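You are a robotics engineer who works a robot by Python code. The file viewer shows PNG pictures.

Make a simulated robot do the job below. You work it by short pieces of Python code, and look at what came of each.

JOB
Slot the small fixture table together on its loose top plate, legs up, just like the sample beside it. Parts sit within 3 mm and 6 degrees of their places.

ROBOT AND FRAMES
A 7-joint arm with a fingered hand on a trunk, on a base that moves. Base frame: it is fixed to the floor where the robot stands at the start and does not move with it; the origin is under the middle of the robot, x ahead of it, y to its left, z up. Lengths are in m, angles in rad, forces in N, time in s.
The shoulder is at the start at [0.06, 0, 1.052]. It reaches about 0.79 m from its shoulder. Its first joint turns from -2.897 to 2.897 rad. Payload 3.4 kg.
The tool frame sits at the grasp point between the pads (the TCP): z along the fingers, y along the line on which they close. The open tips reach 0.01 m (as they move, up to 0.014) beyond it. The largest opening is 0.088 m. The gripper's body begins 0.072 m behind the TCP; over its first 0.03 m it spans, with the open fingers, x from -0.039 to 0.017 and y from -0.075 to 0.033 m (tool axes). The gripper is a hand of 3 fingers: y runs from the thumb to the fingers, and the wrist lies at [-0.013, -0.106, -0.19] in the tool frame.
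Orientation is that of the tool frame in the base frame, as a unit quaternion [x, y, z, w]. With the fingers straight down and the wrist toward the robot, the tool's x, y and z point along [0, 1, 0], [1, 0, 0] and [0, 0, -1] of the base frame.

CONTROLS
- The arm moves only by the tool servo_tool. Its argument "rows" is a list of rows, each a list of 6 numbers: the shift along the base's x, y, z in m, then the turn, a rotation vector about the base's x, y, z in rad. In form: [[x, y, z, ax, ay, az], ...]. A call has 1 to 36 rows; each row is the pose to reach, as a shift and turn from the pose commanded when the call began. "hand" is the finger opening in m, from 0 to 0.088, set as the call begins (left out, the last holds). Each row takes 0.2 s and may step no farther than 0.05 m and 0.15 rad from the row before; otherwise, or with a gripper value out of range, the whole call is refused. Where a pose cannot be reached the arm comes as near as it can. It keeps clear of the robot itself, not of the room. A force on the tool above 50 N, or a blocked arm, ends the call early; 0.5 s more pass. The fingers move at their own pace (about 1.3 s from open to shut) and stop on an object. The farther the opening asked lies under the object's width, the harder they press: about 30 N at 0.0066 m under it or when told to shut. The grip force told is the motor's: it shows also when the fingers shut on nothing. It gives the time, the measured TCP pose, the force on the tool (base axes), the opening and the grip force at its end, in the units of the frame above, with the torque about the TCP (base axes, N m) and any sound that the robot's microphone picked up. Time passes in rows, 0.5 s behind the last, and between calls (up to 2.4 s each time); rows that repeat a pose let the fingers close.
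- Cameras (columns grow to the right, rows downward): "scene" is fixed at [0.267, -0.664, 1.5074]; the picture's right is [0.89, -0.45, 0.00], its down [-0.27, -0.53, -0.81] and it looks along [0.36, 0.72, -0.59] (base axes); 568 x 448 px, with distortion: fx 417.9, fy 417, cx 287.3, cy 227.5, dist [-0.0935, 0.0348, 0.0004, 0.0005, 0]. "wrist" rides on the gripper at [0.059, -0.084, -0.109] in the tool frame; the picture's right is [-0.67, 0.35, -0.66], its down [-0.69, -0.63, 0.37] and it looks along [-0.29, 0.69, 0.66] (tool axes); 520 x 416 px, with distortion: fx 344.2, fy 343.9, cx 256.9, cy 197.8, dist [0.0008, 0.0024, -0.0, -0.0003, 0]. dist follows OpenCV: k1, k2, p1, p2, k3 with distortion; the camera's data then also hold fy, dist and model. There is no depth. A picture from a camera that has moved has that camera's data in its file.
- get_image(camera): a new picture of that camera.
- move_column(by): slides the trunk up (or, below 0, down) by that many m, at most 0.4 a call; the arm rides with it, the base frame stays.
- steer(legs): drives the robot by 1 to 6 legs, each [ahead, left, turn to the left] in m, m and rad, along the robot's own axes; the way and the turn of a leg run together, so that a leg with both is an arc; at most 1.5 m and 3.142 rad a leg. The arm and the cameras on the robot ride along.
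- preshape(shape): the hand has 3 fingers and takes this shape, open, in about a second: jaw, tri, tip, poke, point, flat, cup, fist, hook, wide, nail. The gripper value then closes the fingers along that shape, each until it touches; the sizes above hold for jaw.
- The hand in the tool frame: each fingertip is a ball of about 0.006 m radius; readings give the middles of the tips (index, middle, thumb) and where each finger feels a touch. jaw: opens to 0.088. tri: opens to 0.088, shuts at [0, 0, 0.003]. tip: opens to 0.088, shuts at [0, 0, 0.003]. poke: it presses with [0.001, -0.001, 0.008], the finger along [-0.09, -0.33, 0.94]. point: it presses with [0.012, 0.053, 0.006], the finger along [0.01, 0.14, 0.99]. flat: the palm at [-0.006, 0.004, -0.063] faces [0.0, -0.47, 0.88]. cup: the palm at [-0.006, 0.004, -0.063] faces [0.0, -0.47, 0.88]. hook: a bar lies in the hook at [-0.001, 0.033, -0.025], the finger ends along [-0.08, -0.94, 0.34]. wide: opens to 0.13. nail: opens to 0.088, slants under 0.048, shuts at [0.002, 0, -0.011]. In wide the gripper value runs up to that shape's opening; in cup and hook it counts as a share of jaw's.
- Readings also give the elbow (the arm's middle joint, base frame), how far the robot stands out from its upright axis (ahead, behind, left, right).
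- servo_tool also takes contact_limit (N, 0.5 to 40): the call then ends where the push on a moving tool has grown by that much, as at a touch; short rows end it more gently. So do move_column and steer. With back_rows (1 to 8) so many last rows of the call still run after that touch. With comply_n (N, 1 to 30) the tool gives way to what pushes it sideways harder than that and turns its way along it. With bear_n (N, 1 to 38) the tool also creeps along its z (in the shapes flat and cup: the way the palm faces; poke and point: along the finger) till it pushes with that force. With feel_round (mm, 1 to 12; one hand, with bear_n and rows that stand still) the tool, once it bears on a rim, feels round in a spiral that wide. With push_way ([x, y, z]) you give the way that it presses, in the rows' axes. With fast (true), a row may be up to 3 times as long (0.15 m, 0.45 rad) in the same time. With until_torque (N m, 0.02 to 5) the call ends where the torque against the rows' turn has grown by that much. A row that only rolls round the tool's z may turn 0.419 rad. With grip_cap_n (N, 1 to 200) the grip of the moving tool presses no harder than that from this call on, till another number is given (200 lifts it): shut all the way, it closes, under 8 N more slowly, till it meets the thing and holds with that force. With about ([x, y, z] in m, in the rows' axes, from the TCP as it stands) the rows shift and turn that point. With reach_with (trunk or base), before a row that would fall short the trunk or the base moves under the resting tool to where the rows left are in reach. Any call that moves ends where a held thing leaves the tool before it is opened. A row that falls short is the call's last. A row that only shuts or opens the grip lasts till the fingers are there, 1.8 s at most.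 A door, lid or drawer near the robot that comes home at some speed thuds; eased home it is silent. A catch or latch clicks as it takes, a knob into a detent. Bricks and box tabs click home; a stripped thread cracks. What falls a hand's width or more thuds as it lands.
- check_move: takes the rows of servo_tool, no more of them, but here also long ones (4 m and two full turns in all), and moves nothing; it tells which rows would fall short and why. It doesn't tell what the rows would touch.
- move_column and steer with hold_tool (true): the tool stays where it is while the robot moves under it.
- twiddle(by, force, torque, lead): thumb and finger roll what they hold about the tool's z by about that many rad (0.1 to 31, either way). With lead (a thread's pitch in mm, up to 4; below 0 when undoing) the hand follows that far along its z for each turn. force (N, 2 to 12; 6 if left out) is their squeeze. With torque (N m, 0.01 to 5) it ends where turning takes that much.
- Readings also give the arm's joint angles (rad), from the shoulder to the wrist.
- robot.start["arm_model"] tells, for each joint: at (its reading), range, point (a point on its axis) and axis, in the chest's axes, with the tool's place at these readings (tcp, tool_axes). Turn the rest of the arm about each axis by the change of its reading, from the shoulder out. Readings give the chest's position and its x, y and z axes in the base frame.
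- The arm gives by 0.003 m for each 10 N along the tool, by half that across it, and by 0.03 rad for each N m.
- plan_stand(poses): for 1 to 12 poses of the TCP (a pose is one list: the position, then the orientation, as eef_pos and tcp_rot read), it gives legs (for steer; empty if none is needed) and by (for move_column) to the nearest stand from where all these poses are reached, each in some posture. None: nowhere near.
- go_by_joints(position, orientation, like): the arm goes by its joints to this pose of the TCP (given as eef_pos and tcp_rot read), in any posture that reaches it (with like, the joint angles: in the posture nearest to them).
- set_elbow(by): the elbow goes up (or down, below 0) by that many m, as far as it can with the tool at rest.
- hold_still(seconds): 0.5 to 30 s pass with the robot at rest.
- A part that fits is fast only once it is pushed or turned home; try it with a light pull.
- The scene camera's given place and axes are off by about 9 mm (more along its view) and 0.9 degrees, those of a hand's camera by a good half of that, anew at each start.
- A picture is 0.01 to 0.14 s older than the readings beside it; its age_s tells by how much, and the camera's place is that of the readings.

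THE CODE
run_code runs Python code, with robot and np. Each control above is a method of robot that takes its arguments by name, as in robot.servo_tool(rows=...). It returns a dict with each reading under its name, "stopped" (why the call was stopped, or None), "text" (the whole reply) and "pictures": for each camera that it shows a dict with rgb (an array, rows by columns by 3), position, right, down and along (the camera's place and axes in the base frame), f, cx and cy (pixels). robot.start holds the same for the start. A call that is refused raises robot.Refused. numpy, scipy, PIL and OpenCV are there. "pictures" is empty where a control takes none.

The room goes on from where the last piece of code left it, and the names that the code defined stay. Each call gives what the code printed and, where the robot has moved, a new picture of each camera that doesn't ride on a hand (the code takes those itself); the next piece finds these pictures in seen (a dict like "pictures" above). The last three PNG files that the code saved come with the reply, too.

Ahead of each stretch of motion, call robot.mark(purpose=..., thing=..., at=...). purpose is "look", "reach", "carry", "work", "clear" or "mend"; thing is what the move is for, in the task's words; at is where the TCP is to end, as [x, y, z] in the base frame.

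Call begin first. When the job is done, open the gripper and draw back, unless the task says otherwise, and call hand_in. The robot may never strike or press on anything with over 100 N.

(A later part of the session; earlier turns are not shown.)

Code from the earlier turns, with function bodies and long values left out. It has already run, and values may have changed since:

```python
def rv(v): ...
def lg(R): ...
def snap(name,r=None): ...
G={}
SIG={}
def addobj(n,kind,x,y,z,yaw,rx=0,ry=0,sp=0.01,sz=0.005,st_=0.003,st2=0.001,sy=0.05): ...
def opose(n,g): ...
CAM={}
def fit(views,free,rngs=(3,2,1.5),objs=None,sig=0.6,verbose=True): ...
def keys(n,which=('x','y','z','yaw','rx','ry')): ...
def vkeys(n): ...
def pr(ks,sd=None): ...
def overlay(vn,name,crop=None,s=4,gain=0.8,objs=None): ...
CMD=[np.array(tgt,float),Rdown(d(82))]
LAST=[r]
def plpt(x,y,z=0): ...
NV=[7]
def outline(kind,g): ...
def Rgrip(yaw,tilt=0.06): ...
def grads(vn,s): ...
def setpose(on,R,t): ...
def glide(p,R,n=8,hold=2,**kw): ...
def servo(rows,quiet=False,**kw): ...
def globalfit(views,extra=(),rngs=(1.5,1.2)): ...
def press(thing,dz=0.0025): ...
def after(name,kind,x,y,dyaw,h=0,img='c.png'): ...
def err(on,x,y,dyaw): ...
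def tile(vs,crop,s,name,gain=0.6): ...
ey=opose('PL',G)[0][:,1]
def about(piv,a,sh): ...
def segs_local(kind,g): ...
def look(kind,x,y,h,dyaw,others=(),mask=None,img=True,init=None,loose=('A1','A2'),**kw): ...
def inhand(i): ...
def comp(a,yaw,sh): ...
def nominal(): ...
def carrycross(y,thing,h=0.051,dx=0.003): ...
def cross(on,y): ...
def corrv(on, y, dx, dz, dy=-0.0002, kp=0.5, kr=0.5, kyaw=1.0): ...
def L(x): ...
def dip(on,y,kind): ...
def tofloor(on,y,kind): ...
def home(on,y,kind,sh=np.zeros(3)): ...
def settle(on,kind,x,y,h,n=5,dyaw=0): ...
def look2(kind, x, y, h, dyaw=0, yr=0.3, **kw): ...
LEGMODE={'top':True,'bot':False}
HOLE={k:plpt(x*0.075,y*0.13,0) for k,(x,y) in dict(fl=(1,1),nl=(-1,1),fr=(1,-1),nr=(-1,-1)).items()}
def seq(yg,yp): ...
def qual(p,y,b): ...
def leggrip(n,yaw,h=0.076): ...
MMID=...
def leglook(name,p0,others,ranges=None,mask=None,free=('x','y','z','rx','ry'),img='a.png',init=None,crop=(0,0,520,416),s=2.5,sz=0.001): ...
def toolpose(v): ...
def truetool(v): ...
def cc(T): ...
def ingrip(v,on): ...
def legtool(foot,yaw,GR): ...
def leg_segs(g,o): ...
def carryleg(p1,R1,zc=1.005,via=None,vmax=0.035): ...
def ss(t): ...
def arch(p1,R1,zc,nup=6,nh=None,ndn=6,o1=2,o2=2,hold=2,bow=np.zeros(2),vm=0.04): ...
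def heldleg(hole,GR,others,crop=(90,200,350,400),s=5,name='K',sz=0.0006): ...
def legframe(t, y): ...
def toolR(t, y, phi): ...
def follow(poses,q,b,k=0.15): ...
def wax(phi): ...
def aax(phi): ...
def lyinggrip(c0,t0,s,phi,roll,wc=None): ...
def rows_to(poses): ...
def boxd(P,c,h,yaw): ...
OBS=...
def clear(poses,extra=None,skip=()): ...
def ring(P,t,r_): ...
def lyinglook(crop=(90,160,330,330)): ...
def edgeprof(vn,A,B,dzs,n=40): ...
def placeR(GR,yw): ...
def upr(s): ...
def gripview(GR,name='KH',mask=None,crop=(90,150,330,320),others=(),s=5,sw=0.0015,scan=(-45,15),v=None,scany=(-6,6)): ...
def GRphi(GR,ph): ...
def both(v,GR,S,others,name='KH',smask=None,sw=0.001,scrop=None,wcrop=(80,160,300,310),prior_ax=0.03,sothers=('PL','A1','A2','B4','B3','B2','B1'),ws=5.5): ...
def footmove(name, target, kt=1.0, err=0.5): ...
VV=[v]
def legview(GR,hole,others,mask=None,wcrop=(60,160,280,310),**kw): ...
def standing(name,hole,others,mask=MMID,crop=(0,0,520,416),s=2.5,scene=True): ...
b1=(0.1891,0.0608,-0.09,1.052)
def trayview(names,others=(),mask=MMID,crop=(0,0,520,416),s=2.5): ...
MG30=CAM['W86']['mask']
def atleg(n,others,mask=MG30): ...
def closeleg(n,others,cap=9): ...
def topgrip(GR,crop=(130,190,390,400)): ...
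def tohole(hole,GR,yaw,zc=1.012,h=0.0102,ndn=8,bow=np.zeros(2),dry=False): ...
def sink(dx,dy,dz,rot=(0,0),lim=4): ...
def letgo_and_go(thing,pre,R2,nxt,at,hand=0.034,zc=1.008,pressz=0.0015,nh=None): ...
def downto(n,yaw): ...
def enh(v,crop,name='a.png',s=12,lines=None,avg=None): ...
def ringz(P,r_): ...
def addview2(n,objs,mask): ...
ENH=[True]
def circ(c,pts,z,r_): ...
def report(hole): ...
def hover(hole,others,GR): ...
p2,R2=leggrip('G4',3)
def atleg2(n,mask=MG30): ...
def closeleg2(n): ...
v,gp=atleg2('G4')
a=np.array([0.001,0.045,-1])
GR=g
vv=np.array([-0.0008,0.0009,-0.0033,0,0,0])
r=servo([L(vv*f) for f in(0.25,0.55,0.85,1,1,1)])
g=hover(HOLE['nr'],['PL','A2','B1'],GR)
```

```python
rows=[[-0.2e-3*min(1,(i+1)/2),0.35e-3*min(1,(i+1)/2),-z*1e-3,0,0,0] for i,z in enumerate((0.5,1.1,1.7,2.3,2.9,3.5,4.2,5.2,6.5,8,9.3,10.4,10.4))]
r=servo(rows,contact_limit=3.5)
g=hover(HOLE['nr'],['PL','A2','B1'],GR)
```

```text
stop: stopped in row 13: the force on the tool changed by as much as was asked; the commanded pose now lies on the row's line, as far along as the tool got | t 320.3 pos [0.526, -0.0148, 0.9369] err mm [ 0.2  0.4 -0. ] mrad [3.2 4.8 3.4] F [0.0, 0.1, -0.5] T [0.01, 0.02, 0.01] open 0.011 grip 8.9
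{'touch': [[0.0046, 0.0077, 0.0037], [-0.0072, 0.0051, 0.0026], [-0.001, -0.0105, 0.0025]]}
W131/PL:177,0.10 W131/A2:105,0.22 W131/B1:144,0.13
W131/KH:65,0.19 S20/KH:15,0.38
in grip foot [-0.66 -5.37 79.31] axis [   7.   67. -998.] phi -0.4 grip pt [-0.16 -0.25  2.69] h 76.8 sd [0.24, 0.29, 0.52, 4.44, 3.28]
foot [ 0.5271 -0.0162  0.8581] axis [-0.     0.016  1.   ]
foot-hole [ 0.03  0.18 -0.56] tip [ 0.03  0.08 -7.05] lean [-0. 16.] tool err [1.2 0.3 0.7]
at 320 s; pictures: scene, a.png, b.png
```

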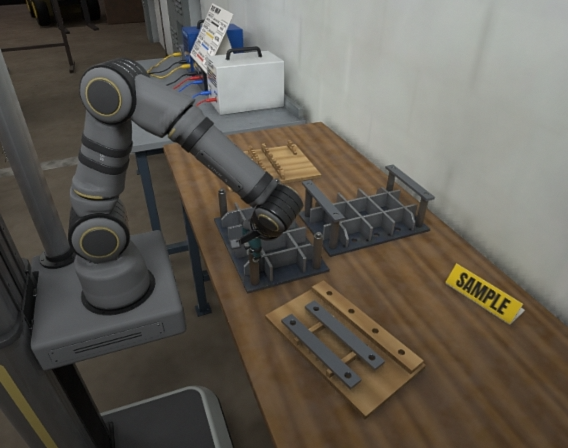

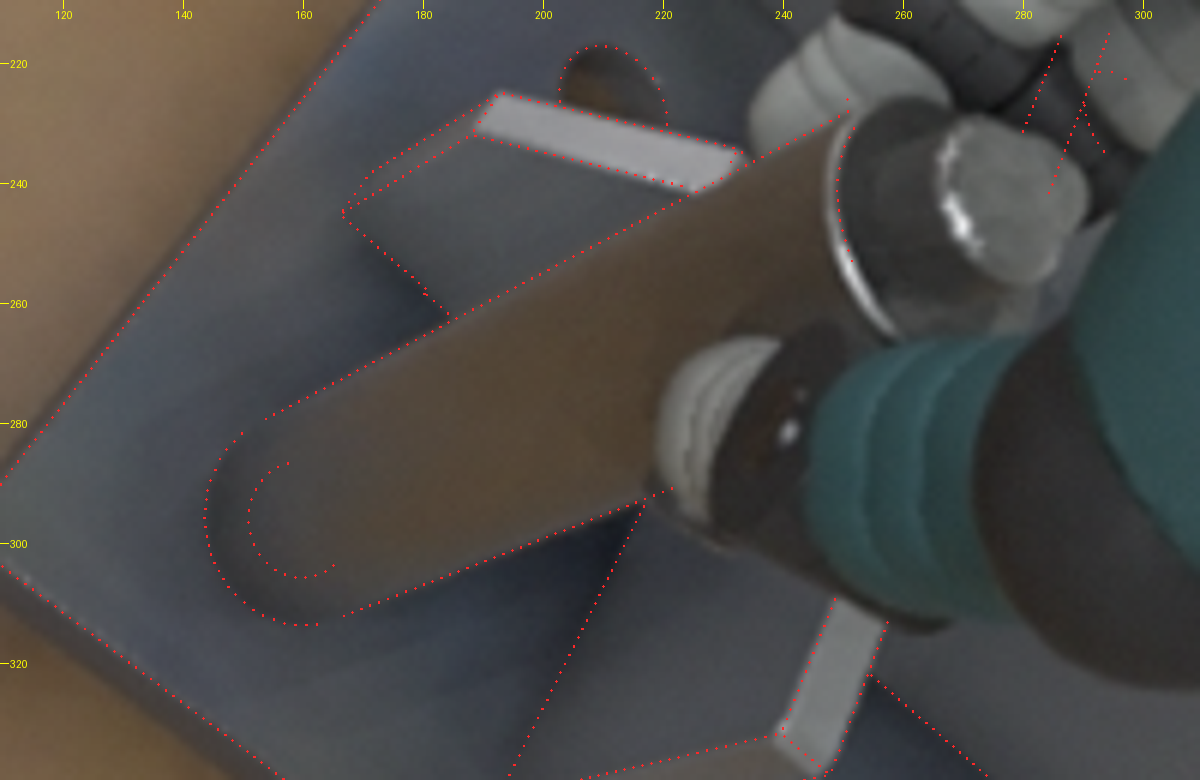

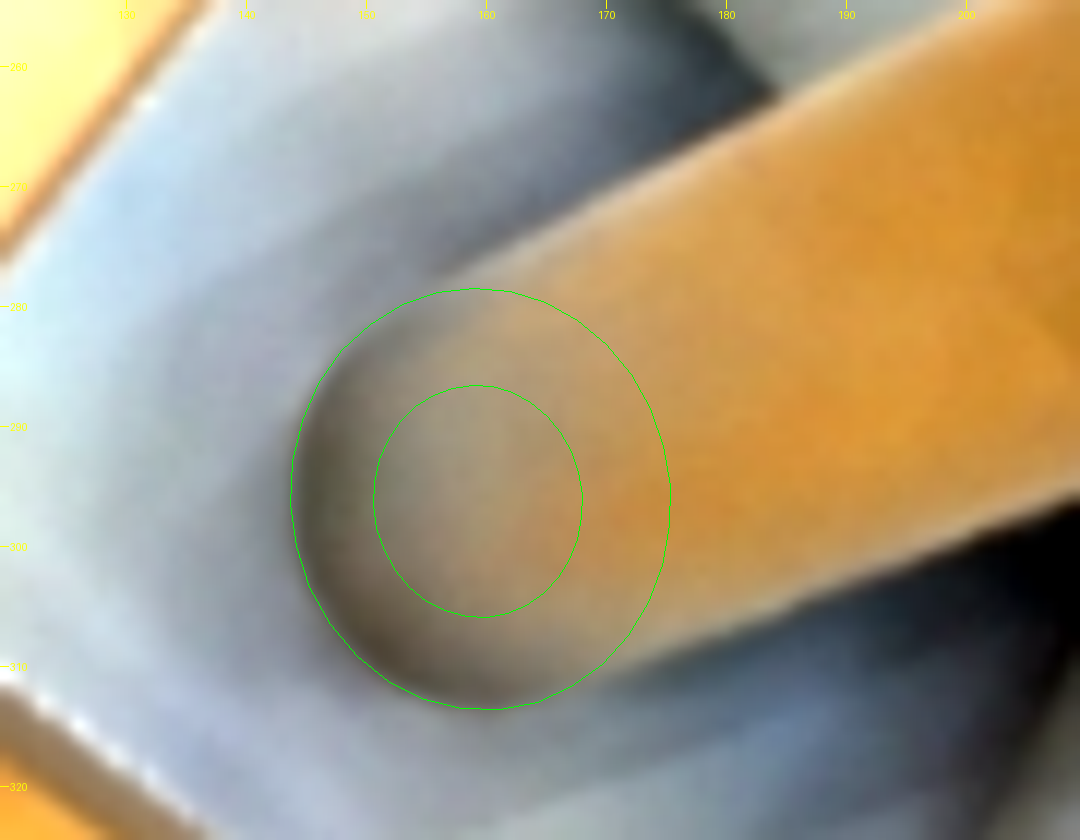

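```python
OBS['Lnr']=(HOLE['nr']+[0,0,0.048],np.array([0.01,0.01,0.049]),0)
BOFF=np.array([-0.0013,0,0.0027])
def bargrip(n):
    Rb,tb=opose(n,G);R=Rgrip(G[n+'.yaw']-np.pi/2,0.02);return tb-[0,0,0.0038]-R@BOFF,R
pb,Rb_=bargrip('F1');print(pb)
r=letgo_and_go('leg',pb+[0,0,0.04],Rb_,'flat bar',pb,hand=0.037,zc=0.995,pressz=0.0015)
if r:
    v='W%d'%NV[0];NV[0]+=1;snap(v,r);addview2(v,['F1','F2'],MMID);VV[0]=v;overlay(v,'a.png',(0,0,520,416),2.5)
```

```text
[ 0.54943573 -0.25130397  0.8844673 ]
stop:  | t 321.0 pos [0.5265, -0.015, 0.9364] err mm [0.7 0.2 1. ] mrad [7.1 2.6 1.3] F [0.0, -0.5, 3.0] T [0.02, -0.02, -0.01] open 0.0109 grip 9.1
{'touch': [[0.0042, 0.0082, 0.0042], [-0.0069, 0.0063, 0.0025], [0.0007, -0.0111, 0.003]]}
stop:  | t 322.7 pos [0.525, -0.0161, 0.9728] err mm [-0.8 -0.9  1.4] mrad [3.1 2.8 3.3] F [0.5, -0.4, -0.1] T [-0.01, 0.0, -0.05] open 0.0354 grip 0.1
19 {'Lnr': (9.2, 0, 2)}
every row is in reach
fingertips at the last pose, as now bent (base frame): [[0.574, -0.243, 0.923]
stop:  | t 326.7 pos [0.5489, -0.252, 0.9256] err mm [-0.5 -0.7  1.1] mrad [ 2.9 -6.7  7.6] F [0.9, 0.0, 0.4] T [0.0, 0.01, 0.04] open 0.0354 grip 0.1
[0.361, 0.478, -0.707, 1.873, 1.175, 1.065, -1.983]
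at 327 s; pictures: scene, a.png
```

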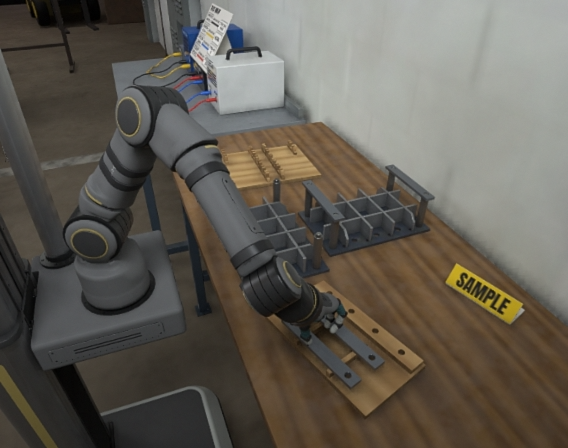

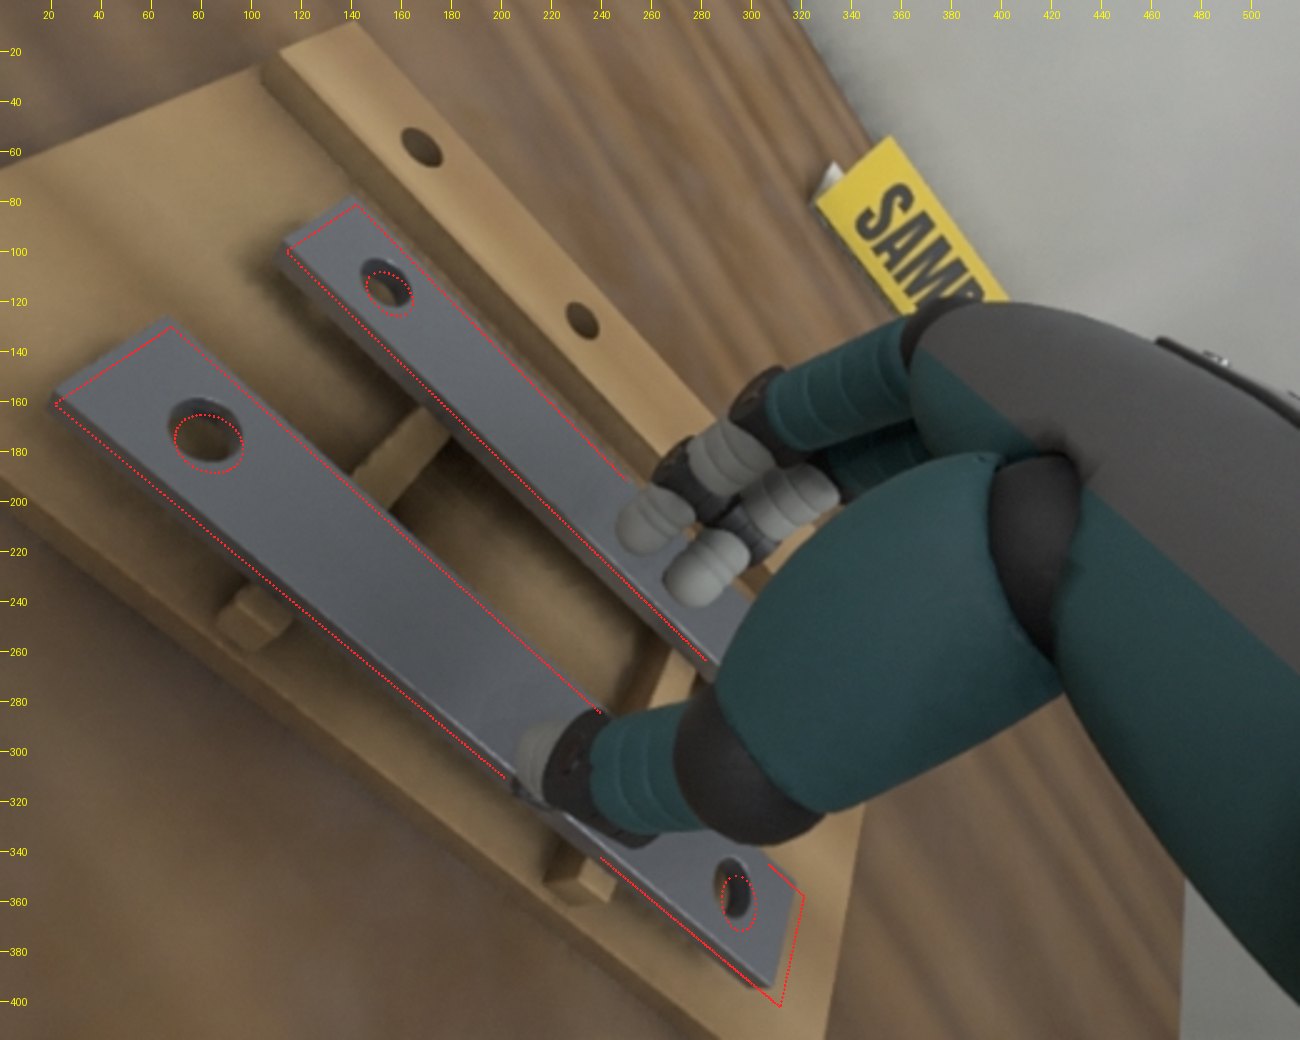

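```python
CAM['S1']['objs']=['F1','F2'];CAM['W126']['objs']=['G4','F2'];CAM['W114']['objs']=['G3','G4','F2']
for n in('F1','F2'):
    G[n+'.z']-=0.003;G[n+'.x']+=0.0014;G[n+'.y']+=0.002
fr=keys('F1',('x','y','z','yaw'))+keys('F2',('x','y','z','yaw'))
fit([v,'S1'],fr,rngs=(6,4,3),verbose=False)
sd=fit([v,'S1','W126','W114'],fr+['BL','BW','bhr']+vkeys(v),rngs=(3,2,1.5,1.2));pr(fr+['BL','BW','bhr']+vkeys(v))
overlay(v,'a.png',(0,60,360,416),3.4)
print('true-cmd',np.round((truetool(v)[0]-CMD[0])*1e3,1),np.round(lg(truetool(v)[1]@CMD[1].T)*1e3,1))
```

```text
W132/F1:240,0.11 W132/F2:149,0.17 S1/F1:103,0.14 S1/F2:100,0.23 W126/G4:60,0.35 W126/F2:81,0.60 W114/G3:50,0.24 W114/G4:53,0.26 W114/F2:74,0.25
F1.x=550.97, F1.y=-251.45, F1.z=883.30, F1.yaw=1764.28, F2.x=610.18, F2.y=-239.80, F2.z=883.16, F2.yaw=1767.67, BL=189.88, BW=26.18, bhr=6.27, vW132.0=0.39, vW132.1=-0.08, vW132.2=0.53, vW132.3=-0.12, vW132.4=1.87, vW132.5=0.26
true-cmd [-0.3 -0.  -0.3] [ 3.5 -8.3  6.9]
at 327 s; pictures: a.png
```

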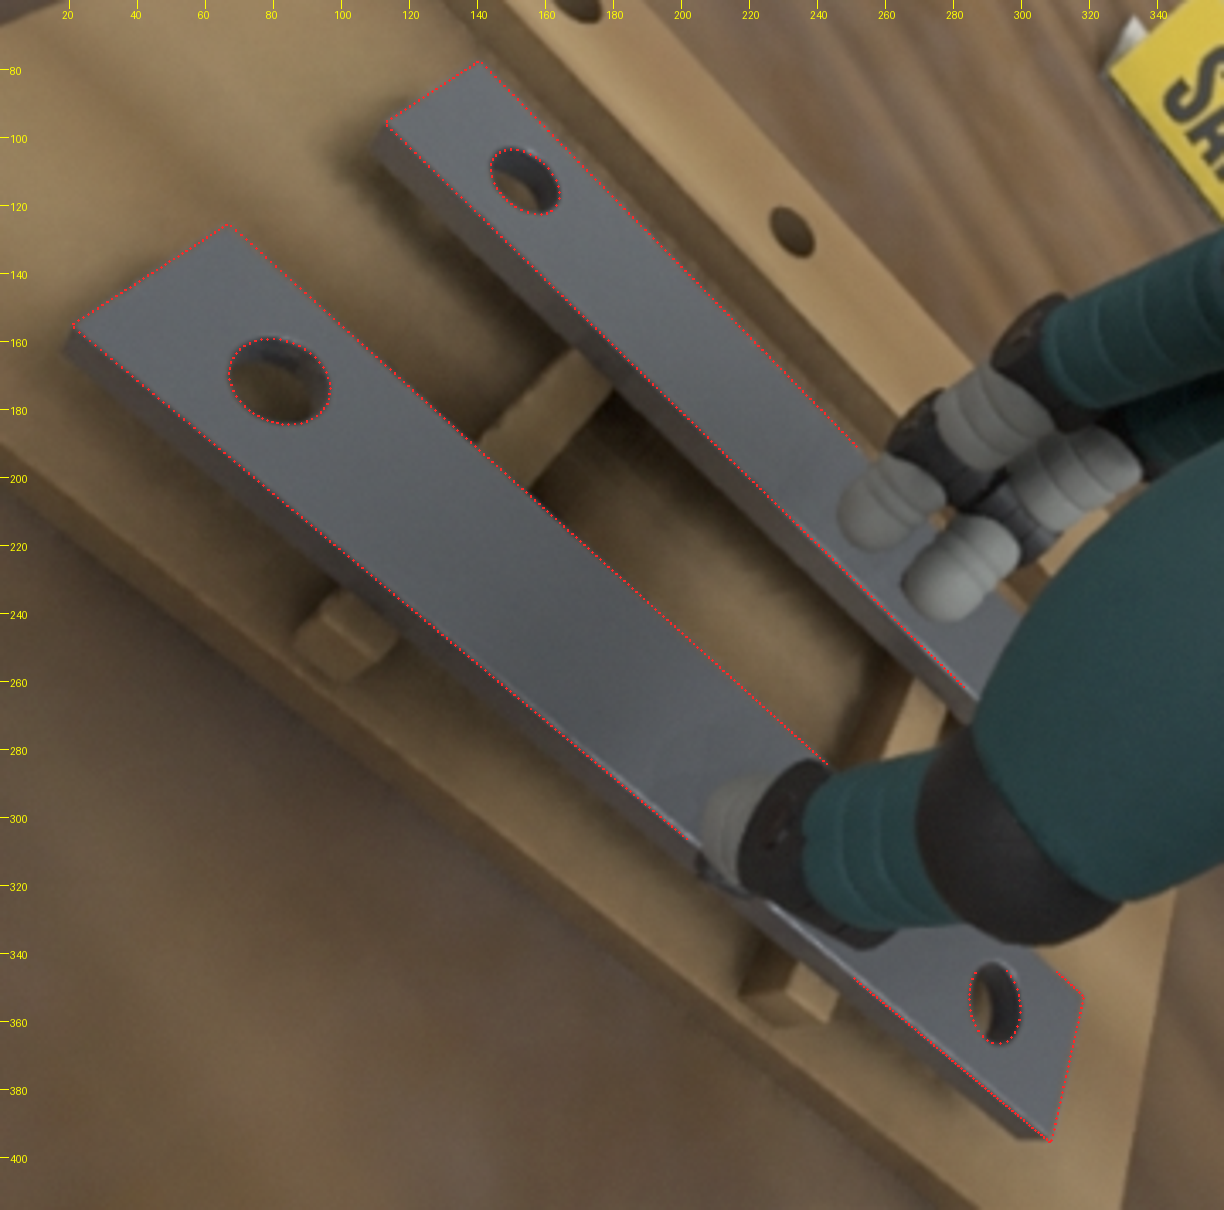

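```python
MB36=[[(203,318),(206,296),(232,280),(272,276),(287,255),(290,240),(268,244),(262,226),(244,218),(245,200),(270,172),(305,145),(362,122),(380,113),(520,140),(520,410),(424,283),(332,330),(312,342),(275,340),(250,342),(225,332)]]
def bardown(n):
    pb,Rb_=bargrip(n);vv=np.r_[pb-[0.0003,0,0.0008]-CMD[0],lg(Rb_@CMD[1].T)]
    robot.mark(purpose='reach',thing='flat bar',at=list(map(float,pb)))
    return servo([L(np.r_[vv[:2]*min(1,f*2),vv[2]*f,vv[3:]*min(1,f*2)]) for f in(0.1,0.3,0.55,0.76,0.9,0.97,1,1)])
def atbar(n,others):
    v='W%d'%NV[0];NV[0]+=1;snap(v,LAST[0]);addview2(v,[n]+others,MB36);VV[0]=v
    for k in vkeys(v)[3:]:SIG[k]=(0,0.002)
    fit([v],vkeys(v),rngs=(8,6,4,3,2,1.5,1.2));overlay(v,'a.png',(20,40,420,416),3)
    pt,Rt=truetool(v);Rb,tb=opose(n,G);T=np.array([[4.6,24,2.8],[-9.2,24,2.8],[-0.3,-24,2.2]])*1e-3;T=(T@Rt.T+pt-tb)@Rb
    print('tips in bar frame',np.round(T*1e3,1).tolist(),'true-cmd',np.round((pt-CMD[0])*1e3,1));return T
r=bardown('F1');T=atbar('F1',['F2'])
```

```text
stop:  | t 328.6 pos [0.5517, -0.2515, 0.8833] err mm [ 1.3 -1.3  1.9] mrad [ 2.9 -6.7  6.3] F [0.0, -0.5, 0.0] T [0.02, -0.01, -0.01] open 0.0354 grip 0.1
W133/F1:282,0.13 W133/F2:126,0.12
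tips in bar frame [[4.7, -24.4, -3.5], [-9.1, -24.5, -3.5], [-0.4, 23.6, -4.3]] true-cmd [ 1.  -1.2  0.5]
at 329 s; pictures: scene, a.png
```

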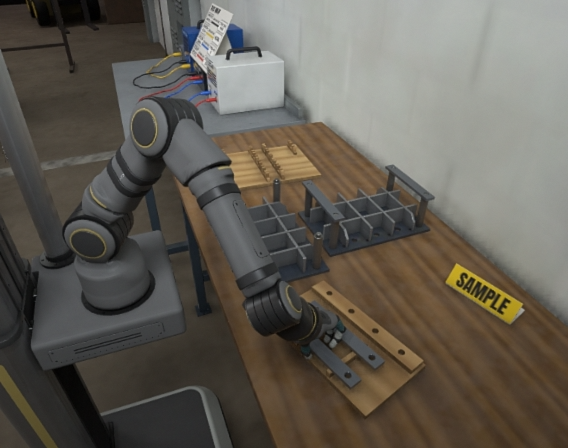

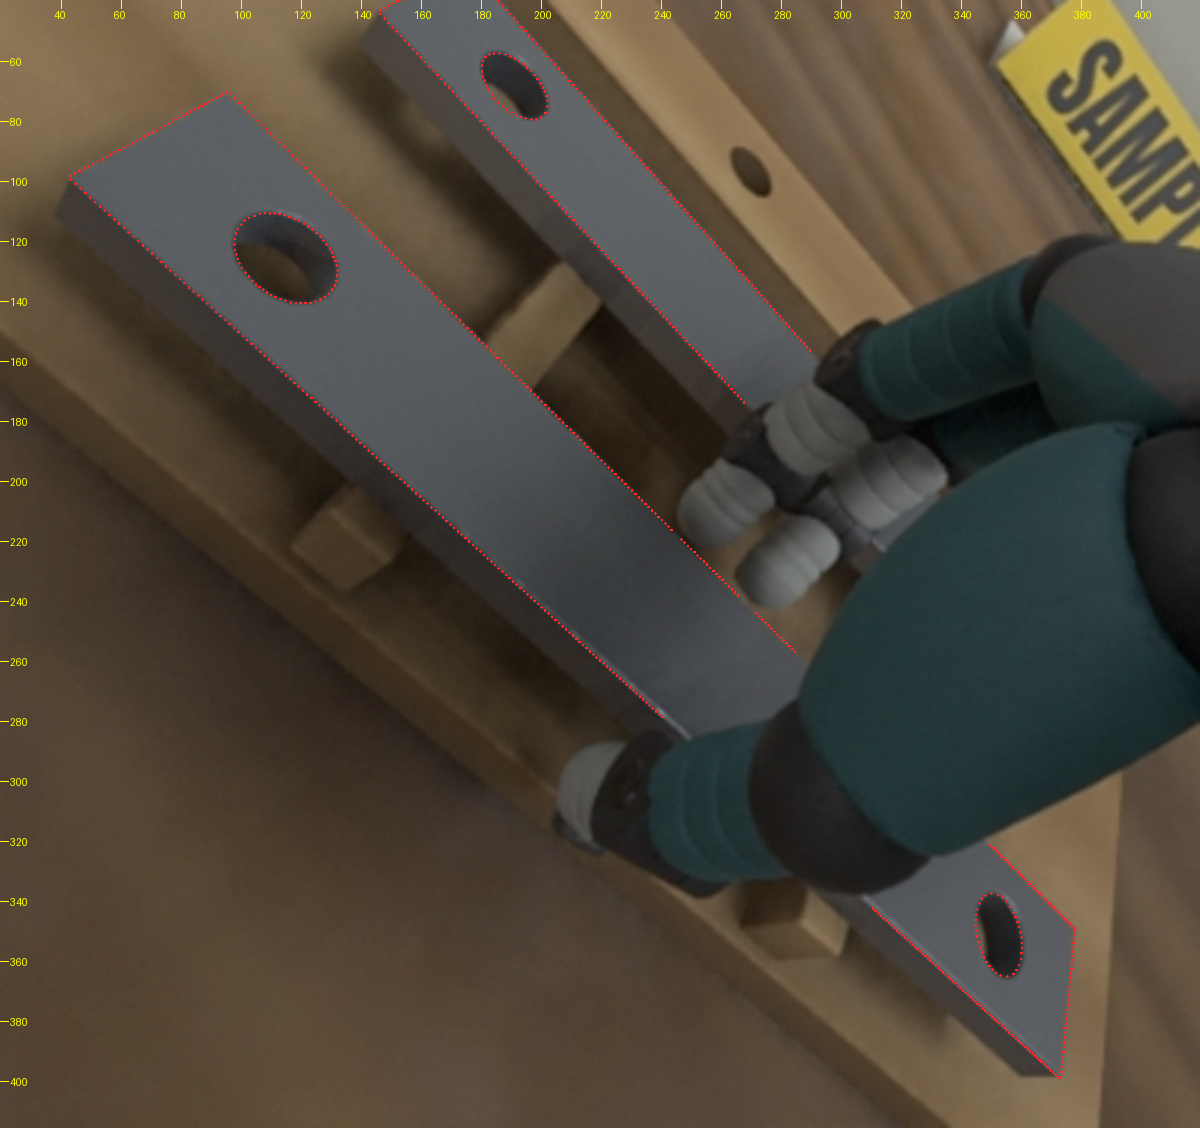

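```python
r=servo([[0]*6]*2,hand=0.0,grip_cap_n=14);print(r['fingertips'])
MBH=[[(208,305),(212,282),(232,272),(274,270),(287,255),(285,246),(266,248),(258,230),(238,226),(240,204),(266,176),(302,148),(362,122),(380,113),(520,140),(520,410),(424,283),(332,326),(312,336),(275,333),(250,333),(225,320)]]
def barin(name,Rb,tb,others=(),crop=(20,40,420,416),s=3,vfit=True,rng0=(8,6,4,3,2,1.5,1.2),sp=0.001):
    # Rb,tb: expected pose of the bar in the tool frame
    v='W%d'%NV[0];NV[0]+=1;snap(v,LAST[0]);addview2(v,list(others),MBH);VV[0]=v;nominal()
    for k in vkeys(v)[3:]:SIG[k]=(0,0.002)
    def put():
        pt,Rt=truetool(v);addobj(name,'bar',0,0,0,0);setpose(name,Rt@Rb,pt+Rt@tb)
        for k,s_ in zip(('x','y','z','yaw','rx','ry'),(0.003,0.003,0.003,0.1,0.1,0.1)):SIG[name+'.'+k]=(G[name+'.'+k],s_)
    put();CAM[v]['objs']=[name];fit([v],keys(name),rngs=rng0,verbose=False)
    pt,Rt=truetool(v);R_,t_=opose(name,G);Rb,tb=Rt.T@R_,Rt.T@(t_-pt)
    if others:
        CAM[v]['objs']=list(others);CAM[v]['occ']=[name]
        for rg in((6,4),(3,2),(1.5,1.2)):
            fit([v],vkeys(v),rngs=rg,verbose=rg[0]<2);put()
        CAM[v]['occ']=[]
    CAM[v]['objs']=[name]+list(others);sd=fit([v],keys(name),rngs=(1.5,1.2),objs=[name]);pt,Rt=truetool(v);R_,t_=opose(name,G);Rb,tb=Rt.T@R_,Rt.T@(t_-pt)
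    print('in hand',np.round(tb*1e3,2),np.round(lg(Rb@np.diag([1,-1,-1.]))*1e3),'pose',np.round(t_,4),'roll,pitch',np.round(np.array([G[name+'.rx'],G[name+'.ry']])*1e3),'true-cmd',np.round((pt-CMD[0])*1e3,1))
    overlay(v,'a.png',crop,s);return Rb,tb
pt,Rt=truetool(VV[0]);R_,t_=opose('F1',G);HB=(Rt.T@R_,Rt.T@(t_-pt))
robot.mark(purpose='carry',thing='flat bar',at=list(map(float,plpt(0,0.13,0.096))))
r=servo([[0,0,z,0,0,0] for z in(0.001,0.004,0.008,0.010,0.010)])
HB=barin('BH',*HB,others=['F2'])
```

```text
stop:  | t 330.0 pos [0.5514, -0.2516, 0.8828] err mm [ 1.  -1.4  1.4] mrad [ 2.9 -6.7  6.3] F [-0.24, 0.13, -0.05] T [-0.01, -0.06, 0.0] open 0.021 grip 13.9
{'touch': [[0.0054, 0.013, 0.0036], [-0.0091, 0.0129, 0.0033], [0.0001, -0.0134, 0.0023]]}
[[0.0048, 0.0168, 0.0039], [-0.0083, 0.0158, 0.0033], [0.0001, -0.0169, 0.0024]]
stop:  | t 331.3 pos [0.5519, -0.2508, 0.8919] err mm [ 1.5 -0.6  0.5] mrad [ 1.4 -5.4  3.5] F [1.0, -0.2, -3.2] T [0.01, -0.01, -0.02] open 0.0211 grip 13.6
{'touch': [[0.0051, 0.0136, 0.0024], [-0.0092, 0.0127, 0.0034], [0.0, -0.0126, 0.0031]]}
W134/F2:125,0.10
W134/BH:269,0.13
in hand [ 0.17  0.39 -1.81] [34. -8. 19.] pose [ 0.5513 -0.2508  0.8923] roll,pitch [4. 7.] true-cmd [ 0.6 -0.9 -1. ]
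at 331 s; pictures: scene, a.png
```

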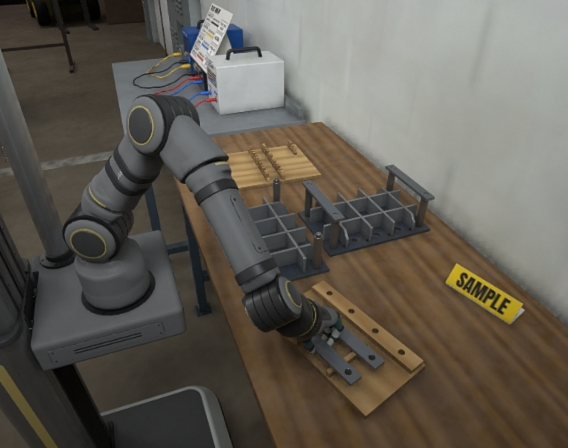

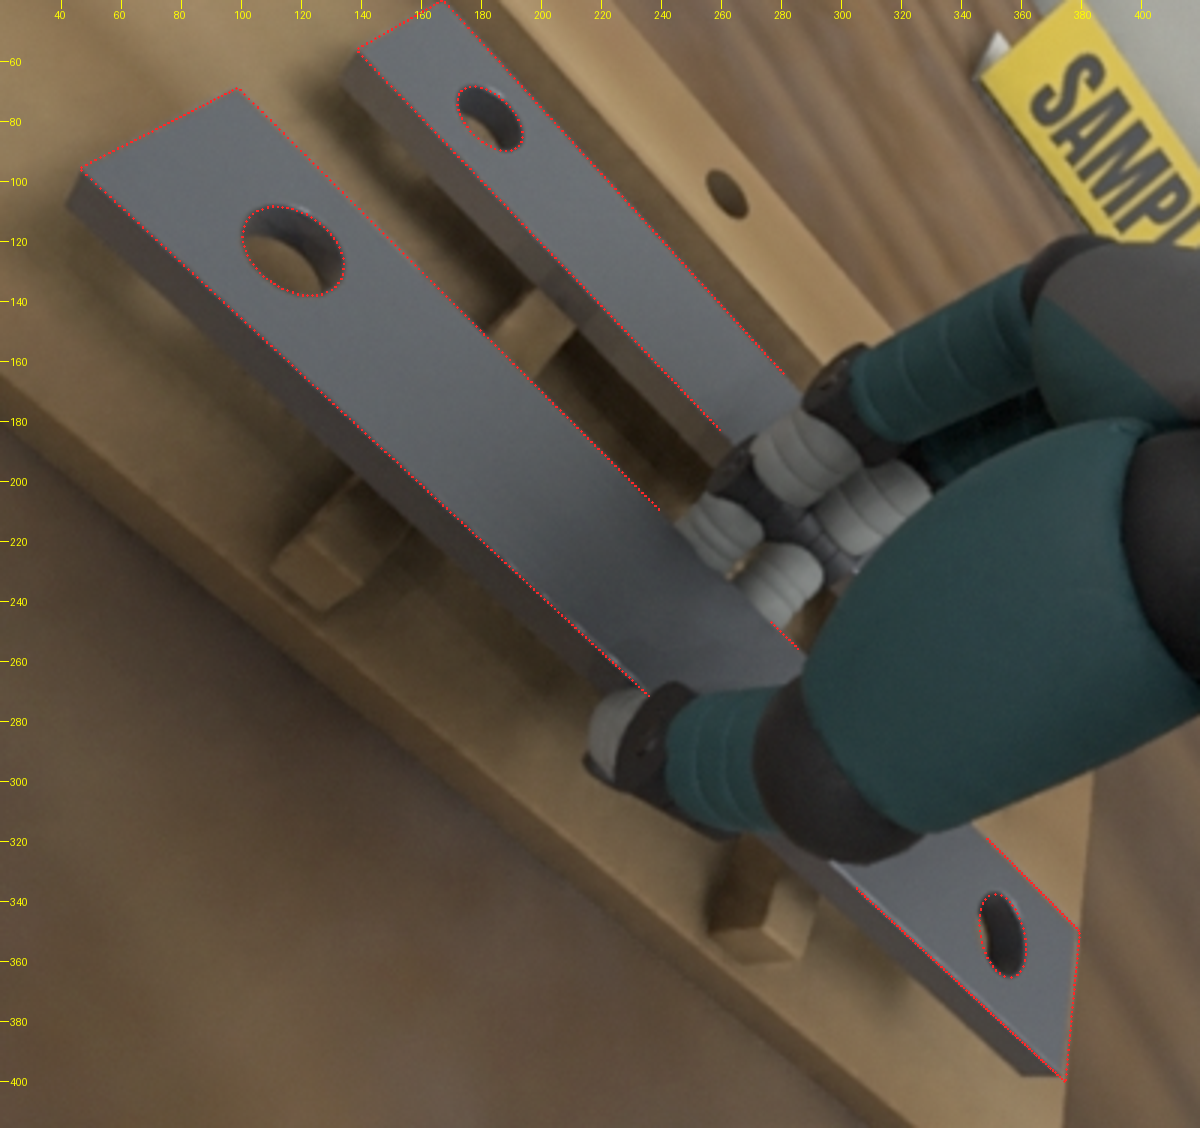

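```python
ZB=0.0970   # bar top above the plate when seated
def bartool(HB,y,h):
    Rd=rv([0,0,G['PL.yaw']+np.pi]);R=Rd@HB[0].T;return plpt(0,y,ZB+h)-R@HB[1],R
def carrybar(HB,y,h=0.0115,zc=0.995,nh=None,o1=3):
    p1,R1=bartool(HB,y,h);rows=arch(p1,R1,zc,nup=8,o1=o1,o2=3,ndn=7,vm=0.042,hold=2,nh=nh);Z=np.array(rows)
    path=[(CMD[0]+z[:3],rv(z[3:])@CMD[1]) for z in Z]
    ex_=np.array([np.r_[HB[1]+HB[0]@[x,y_,-0.0035],0.004] for x in np.linspace(-0.093,0.093,20) for y_ in(-0.01,0.01)])
    print(len(rows),{k:x for k,x in clear(path[:-7],ex_).items() if x[0]<40},np.round(np.abs(np.diff(Z,axis=0)).max(0),3));o=follow([tuple(CMD)]+path,np.array(LAST[0]['joint angles']),b1);print(max(x[1] for x in o),min(x[2] for x in o),o[-1][0])
    t=robot.check_move(rows=rows)['text'];print(t[:60])
    if not t.startswith('every') or min(x[0] for k,x in clear(path[:-7],ex_).items() if k!='table')<12:return None
    robot.mark(purpose='carry',thing='flat bar',at=list(map(float,p1-[0,0,h])))
    return servo(rows)
for k in HOLE:addobj('L'+k,'leg',*HOLE[k],0,sp=0.0004,sz=0.0002,st_=0.002,st2=0.002,sy=1e-4)
r=carrybar(HB,0.13,nh=20)
if r:
    LEGMODE['top']=False
    HB=barin('BH',*HB,others=['PL','A1','A2','B4','B3','Lfl','Lnl'],crop=(0,0,520,416),s=2.5,rng0=(12,8,6,4,3,2,1.5,1.2))
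```

```text
31 {'table': (31.1, 0, 0), 'Lfl': (28.0, 23, 21), 'Lnl': (28.0, 23, 53), 'Lfr': (33.9, 15, 19), 'Lnr': (33.3, 12, 55)} [0.006 0.038 0.022 0.001 0.    0.102]
0.0 0.44 [-0.37, 0.3, -0.11, 1.85, 0.85, 1.01, -1.8]
every row is in reach
fingertips at the last pose, as now be
stop:  | t 338.0 pos [0.6265, 0.2348, 0.9658] err mm [ 0.8 -0.4  0.4] mrad [ 8.   1.4 -1.6] F [0.14, 0.1, -2.7] T [-0.01, -0.01, -0.03] open 0.021 grip 14.1
{'touch': [[0.0054, 0.0125, 0.0036], [-0.0099, 0.0127, 0.0027], [0.0001, -0.0135, 0.0024]]}
W135/PL:102,0.12 W135/A1:104,0.15 W135/A2:167,0.21 W135/B4:257,0.20 W135/Lfl:52,0.25 W135/Lnl:55,0.43
W135/BH:256,0.11
in hand [-0.32  0.25 -1.37] [ 28. -20.  10.] pose [0.6276 0.2364 0.967 ] roll,pitch [-15.   8.] true-cmd [1.5 1.  0.2]
at 338 s; pictures: scene, a.png
```

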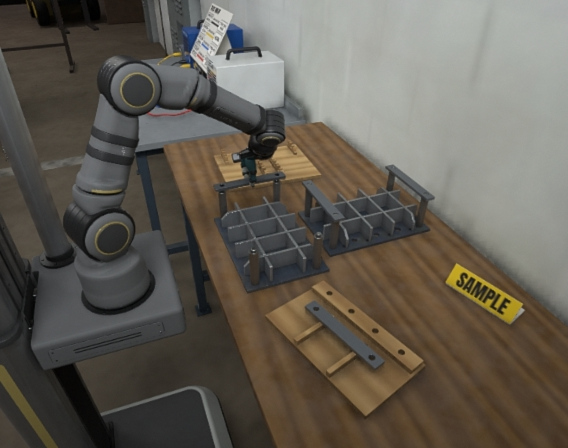

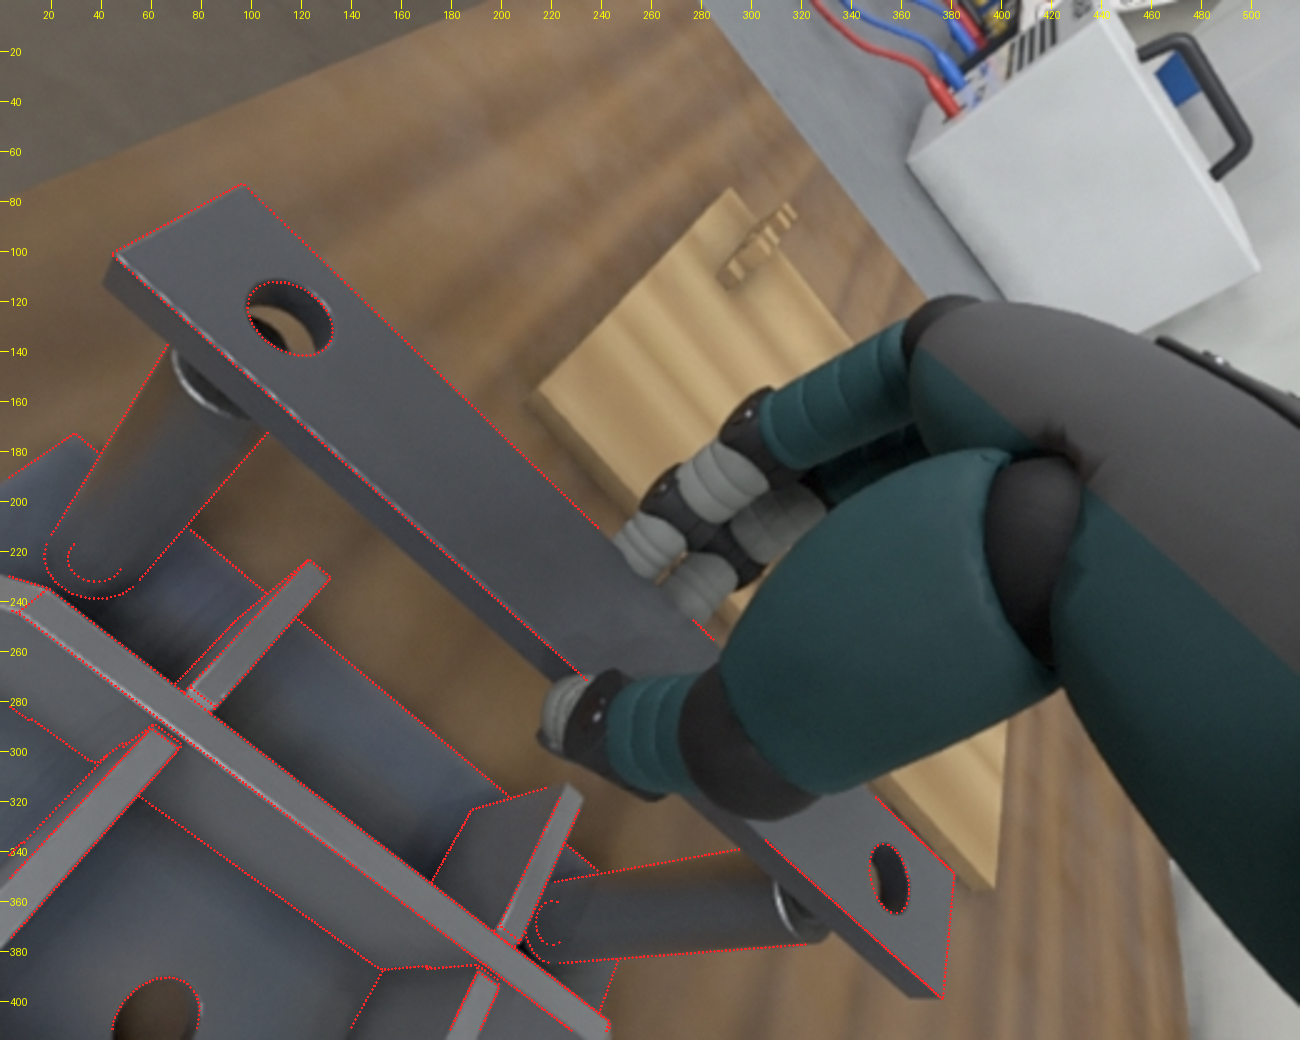

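```python
def holes(legs,name='BH',refit=True):
    v=VV[0]
    if refit:
        LEGMODE['top']=True;fr=sum([keys(n,'xy') for n in legs],[]);fit([v],fr,rngs=(2,1.5,1.2),objs=list(legs))
    Rb,tb=opose(name,G);out=[]
    for n in legs:
        s=opose(n,G)[1]+[0,0,0.0965];H=[tb+Rb@[x*0.075,0,-0.007] for x in(-1,1)];H=min(H,key=lambda h:np.linalg.norm(h-s));out.append(H-s)
        print(n,'leg off',np.round((opose(n,G)[1]-HOLE[n[1:]])*1e3,2),'hole-spigot top',np.round((H-s)*1e3,2))
    return np.array(out)
D=holes(['Lnl','Lfl']);overlay(VV[0],'a.png',(20,80,400,416),3.2)
```

```text
W135/Lfl:59,0.24 W135/Lnl:68,0.54
Lnl leg off [ 0.   -0.16  0.  ] hole-spigot top [1.99 0.39 4.2 ]
Lfl leg off [ 0.06 -0.    0.  ] hole-spigot top [2.04 1.53 5.38]
at 338 s; pictures: a.png
```

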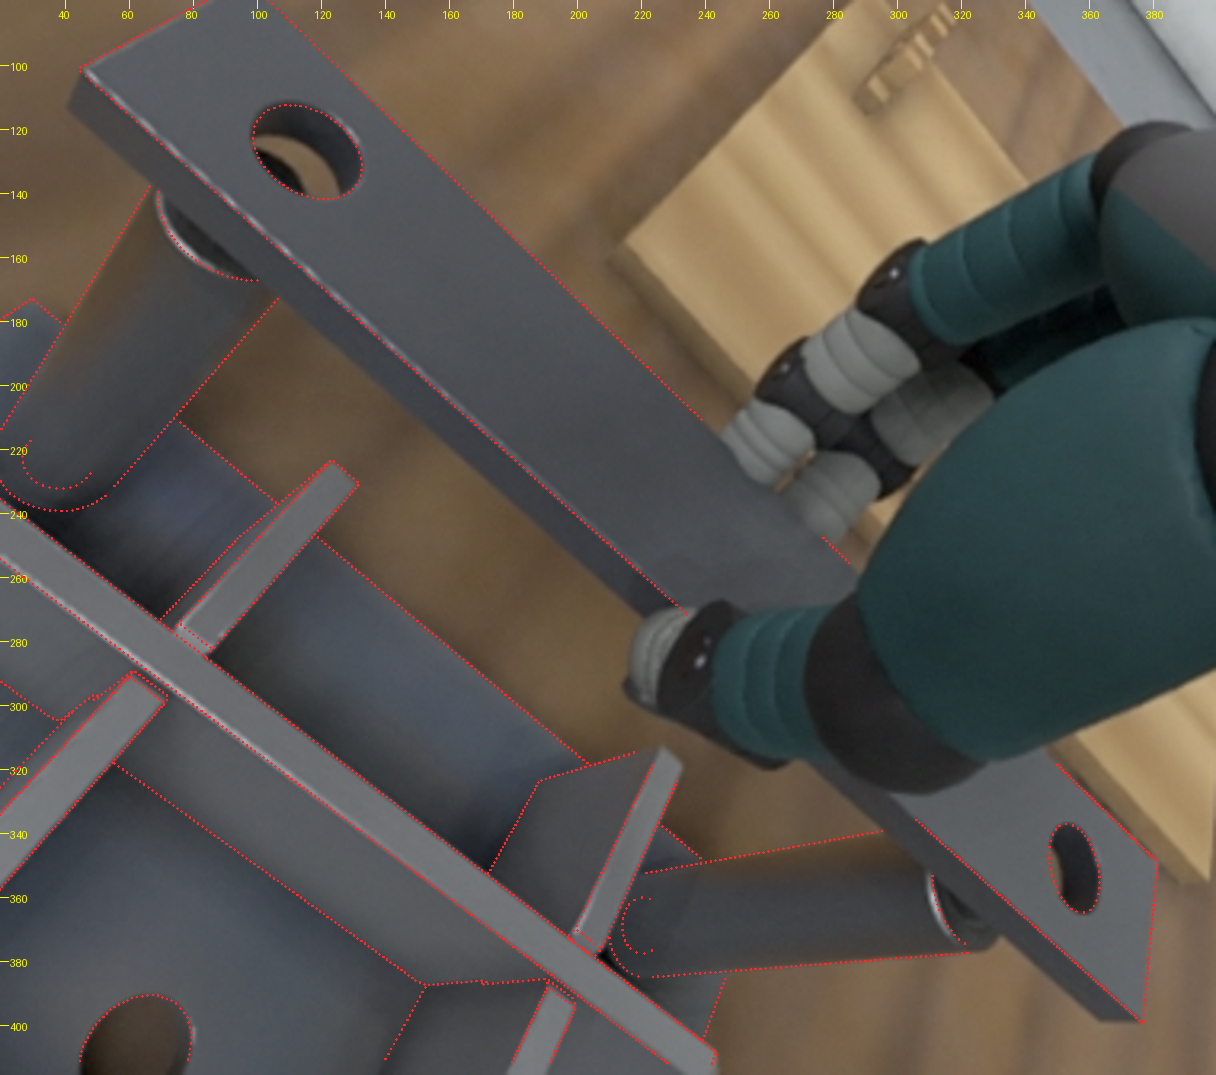

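```python
def barcorr(D,dz,k=0.85):
    m=D.mean(0);e=(D[1]-D[0]);a=np.array([0,0,-(e@ey)/0.15])+ey*(e[2]/0.15)
    return np.r_[-k*m[:2],dz-m[2],a]
vv=barcorr(D,0.0014);print(np.round(vv*1e3,1))
r=servo([L(vv*f) for f in(0.15,0.45,0.75,0.95,1,1,1)])
LEGMODE['top']=False;OTH=['PL','A1','A2','B4','B3','Lfl','Lnl']
HB=barin('BH',*HB,others=OTH);D=holes(['Lnl','Lfl']);overlay(VV[0],'a.png',(20,80,400,416),3.2)
```

```text
[-1.7 -0.8 -3.4  0.7  7.9 -7.6]
stop:  | t 339.7 pos [0.6253, 0.2324, 0.9628] err mm [ 1.3 -2.   0.8] mrad [ 1.6  3.9 -1.7] F [0.12, 0.19, -2.93] T [0.0, -0.02, -0.02] open 0.0216 grip 14.0
{'touch': [[0.0062, 0.013, 0.0032], [-0.0096, 0.0126, 0.0026], [-0.0003, -0.0126, 0.0025]]}
W136/PL:115,0.16 W136/A1:98,0.14 W136/A2:178,0.21 W136/B4:268,0.22 W136/Lfl:53,0.22 W136/Lnl:44,0.31
W136/BH:258,0.10
in hand [-0.6   0.22 -1.39] [ 11. -18. -36.] pose [0.6262 0.2336 0.9639] roll,pitch [-27.  -1.] true-cmd [ 1.6 -0.9  0.4]
W136/Lfl:57,0.21 W136/Lnl:44,0.35
Lnl leg off [0.09 0.03 0.  ] hole-spigot top [ 0.35 -5.22  1.71]
Lfl leg off [0.1  0.02 0.  ] hole-spigot top [0.81 1.53 1.53]
at 340 s; pictures: scene, a.png
```

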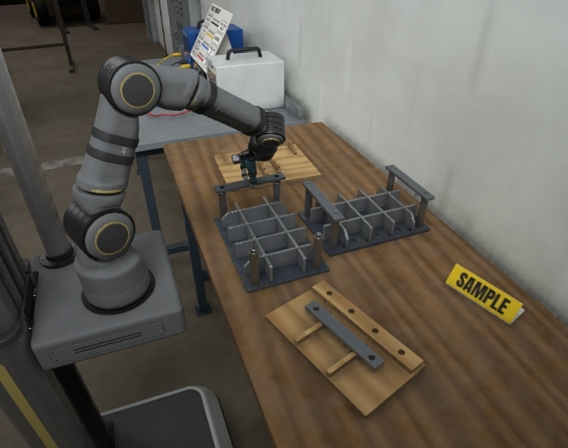

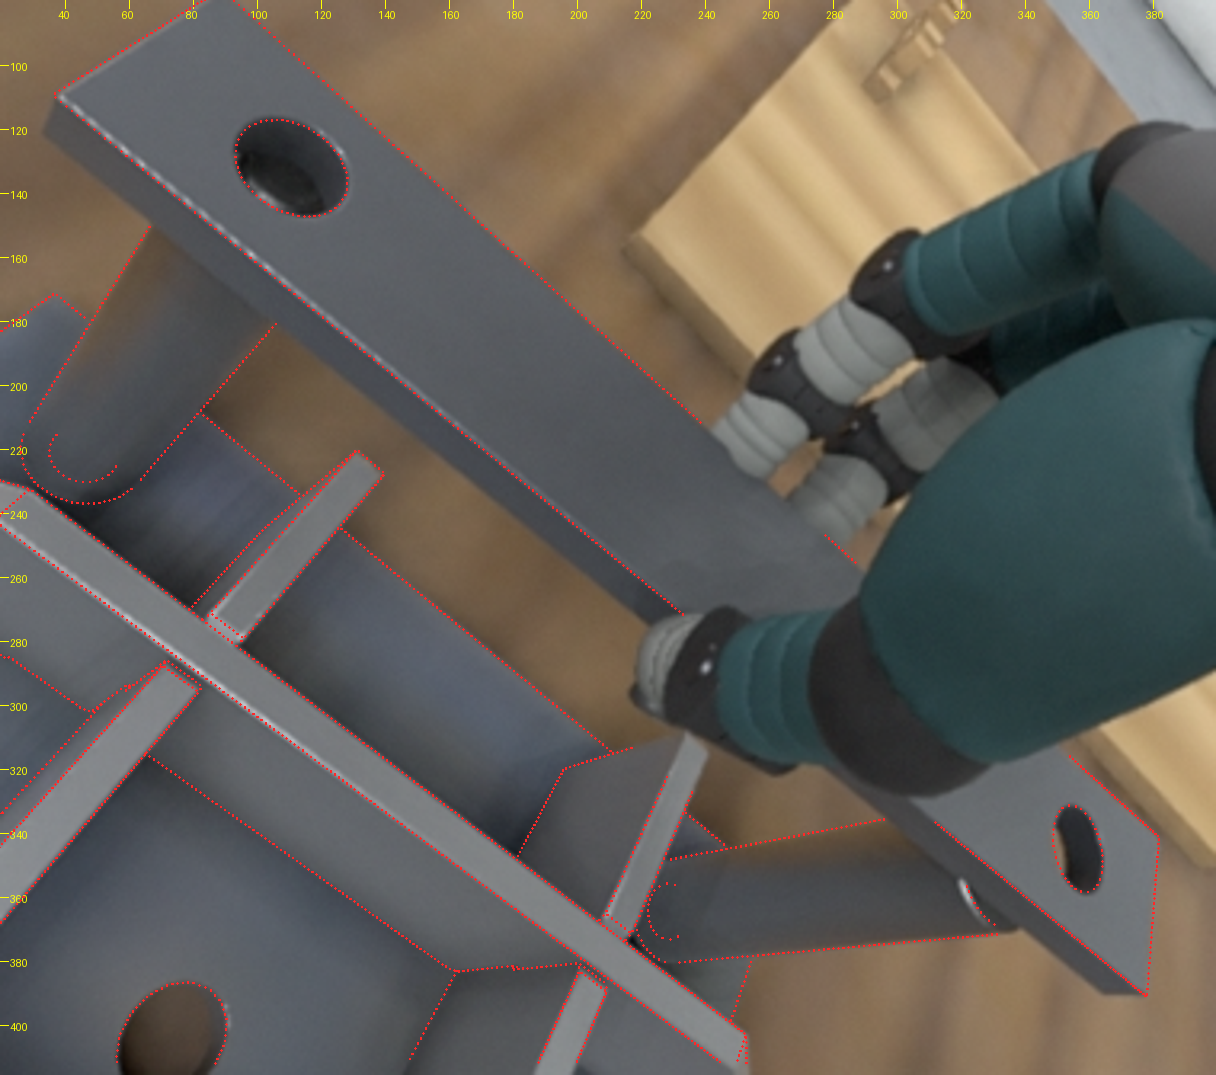

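```python
ENH[0]=False
def quick():
    global HB
    LEGMODE['top']=False;HB=barin('BH',*HB,others=[],rng0=(14,10,6,4,3,2,1.5,1.2))
for i in range(3):quick()
r=robot.hold_still(seconds=0.5);LAST[0]=r;print(r['time'],r['fingertips'],r['grasp_force']);quick()
r=robot.hold_still(seconds=0.6);LAST[0]=r;print(r['time'],r['fingertips'],r['grasp_force']);quick()
```

```text
W137/BH:258,0.11
in hand [-0.6   0.22 -1.4 ] [ 11. -18. -36.] pose [0.6266 0.2328 0.9636] roll,pitch [-28.  -0.] true-cmd [ 2.  -1.8  0.2]
W138/BH:258,0.11
in hand [-0.6   0.22 -1.4 ] [ 11. -18. -36.] pose [0.6266 0.2328 0.9636] roll,pitch [-28.  -0.] true-cmd [ 2.  -1.8  0.2]
W139/BH:258,0.10
in hand [-0.61  0.21 -1.42] [ 11. -18. -36.] pose [0.6267 0.2328 0.9636] roll,pitch [-28.  -0.] true-cmd [ 2.  -1.8  0.2]
340.2 [[0.0057, 0.0158, 0.0025], [-0.01, 0.0169, 0.0032], [-0.0013, -0.0169, 0.003]] 13.7
W140/BH:260,0.10
in hand [-0.62  0.18 -1.31] [ 11. -20. -39.] pose [0.6266 0.2327 0.9634] roll,pitch [-28.   2.] true-cmd [ 1.9 -1.8  0.1]
340.8 [[0.0057, 0.0158, 0.0025], [-0.01, 0.0169, 0.0032], [-0.0013, -0.0169, 0.003]] 13.6
W141/BH:256,0.10
in hand [-0.28  0.64 -0.86] [ 20. -21. -33.] pose [0.6263 0.2331 0.9634] roll,pitch [-19.   2.] true-cmd [ 2.  -1.9  0.5]
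at 341 s; pictures: scene, a.png
```

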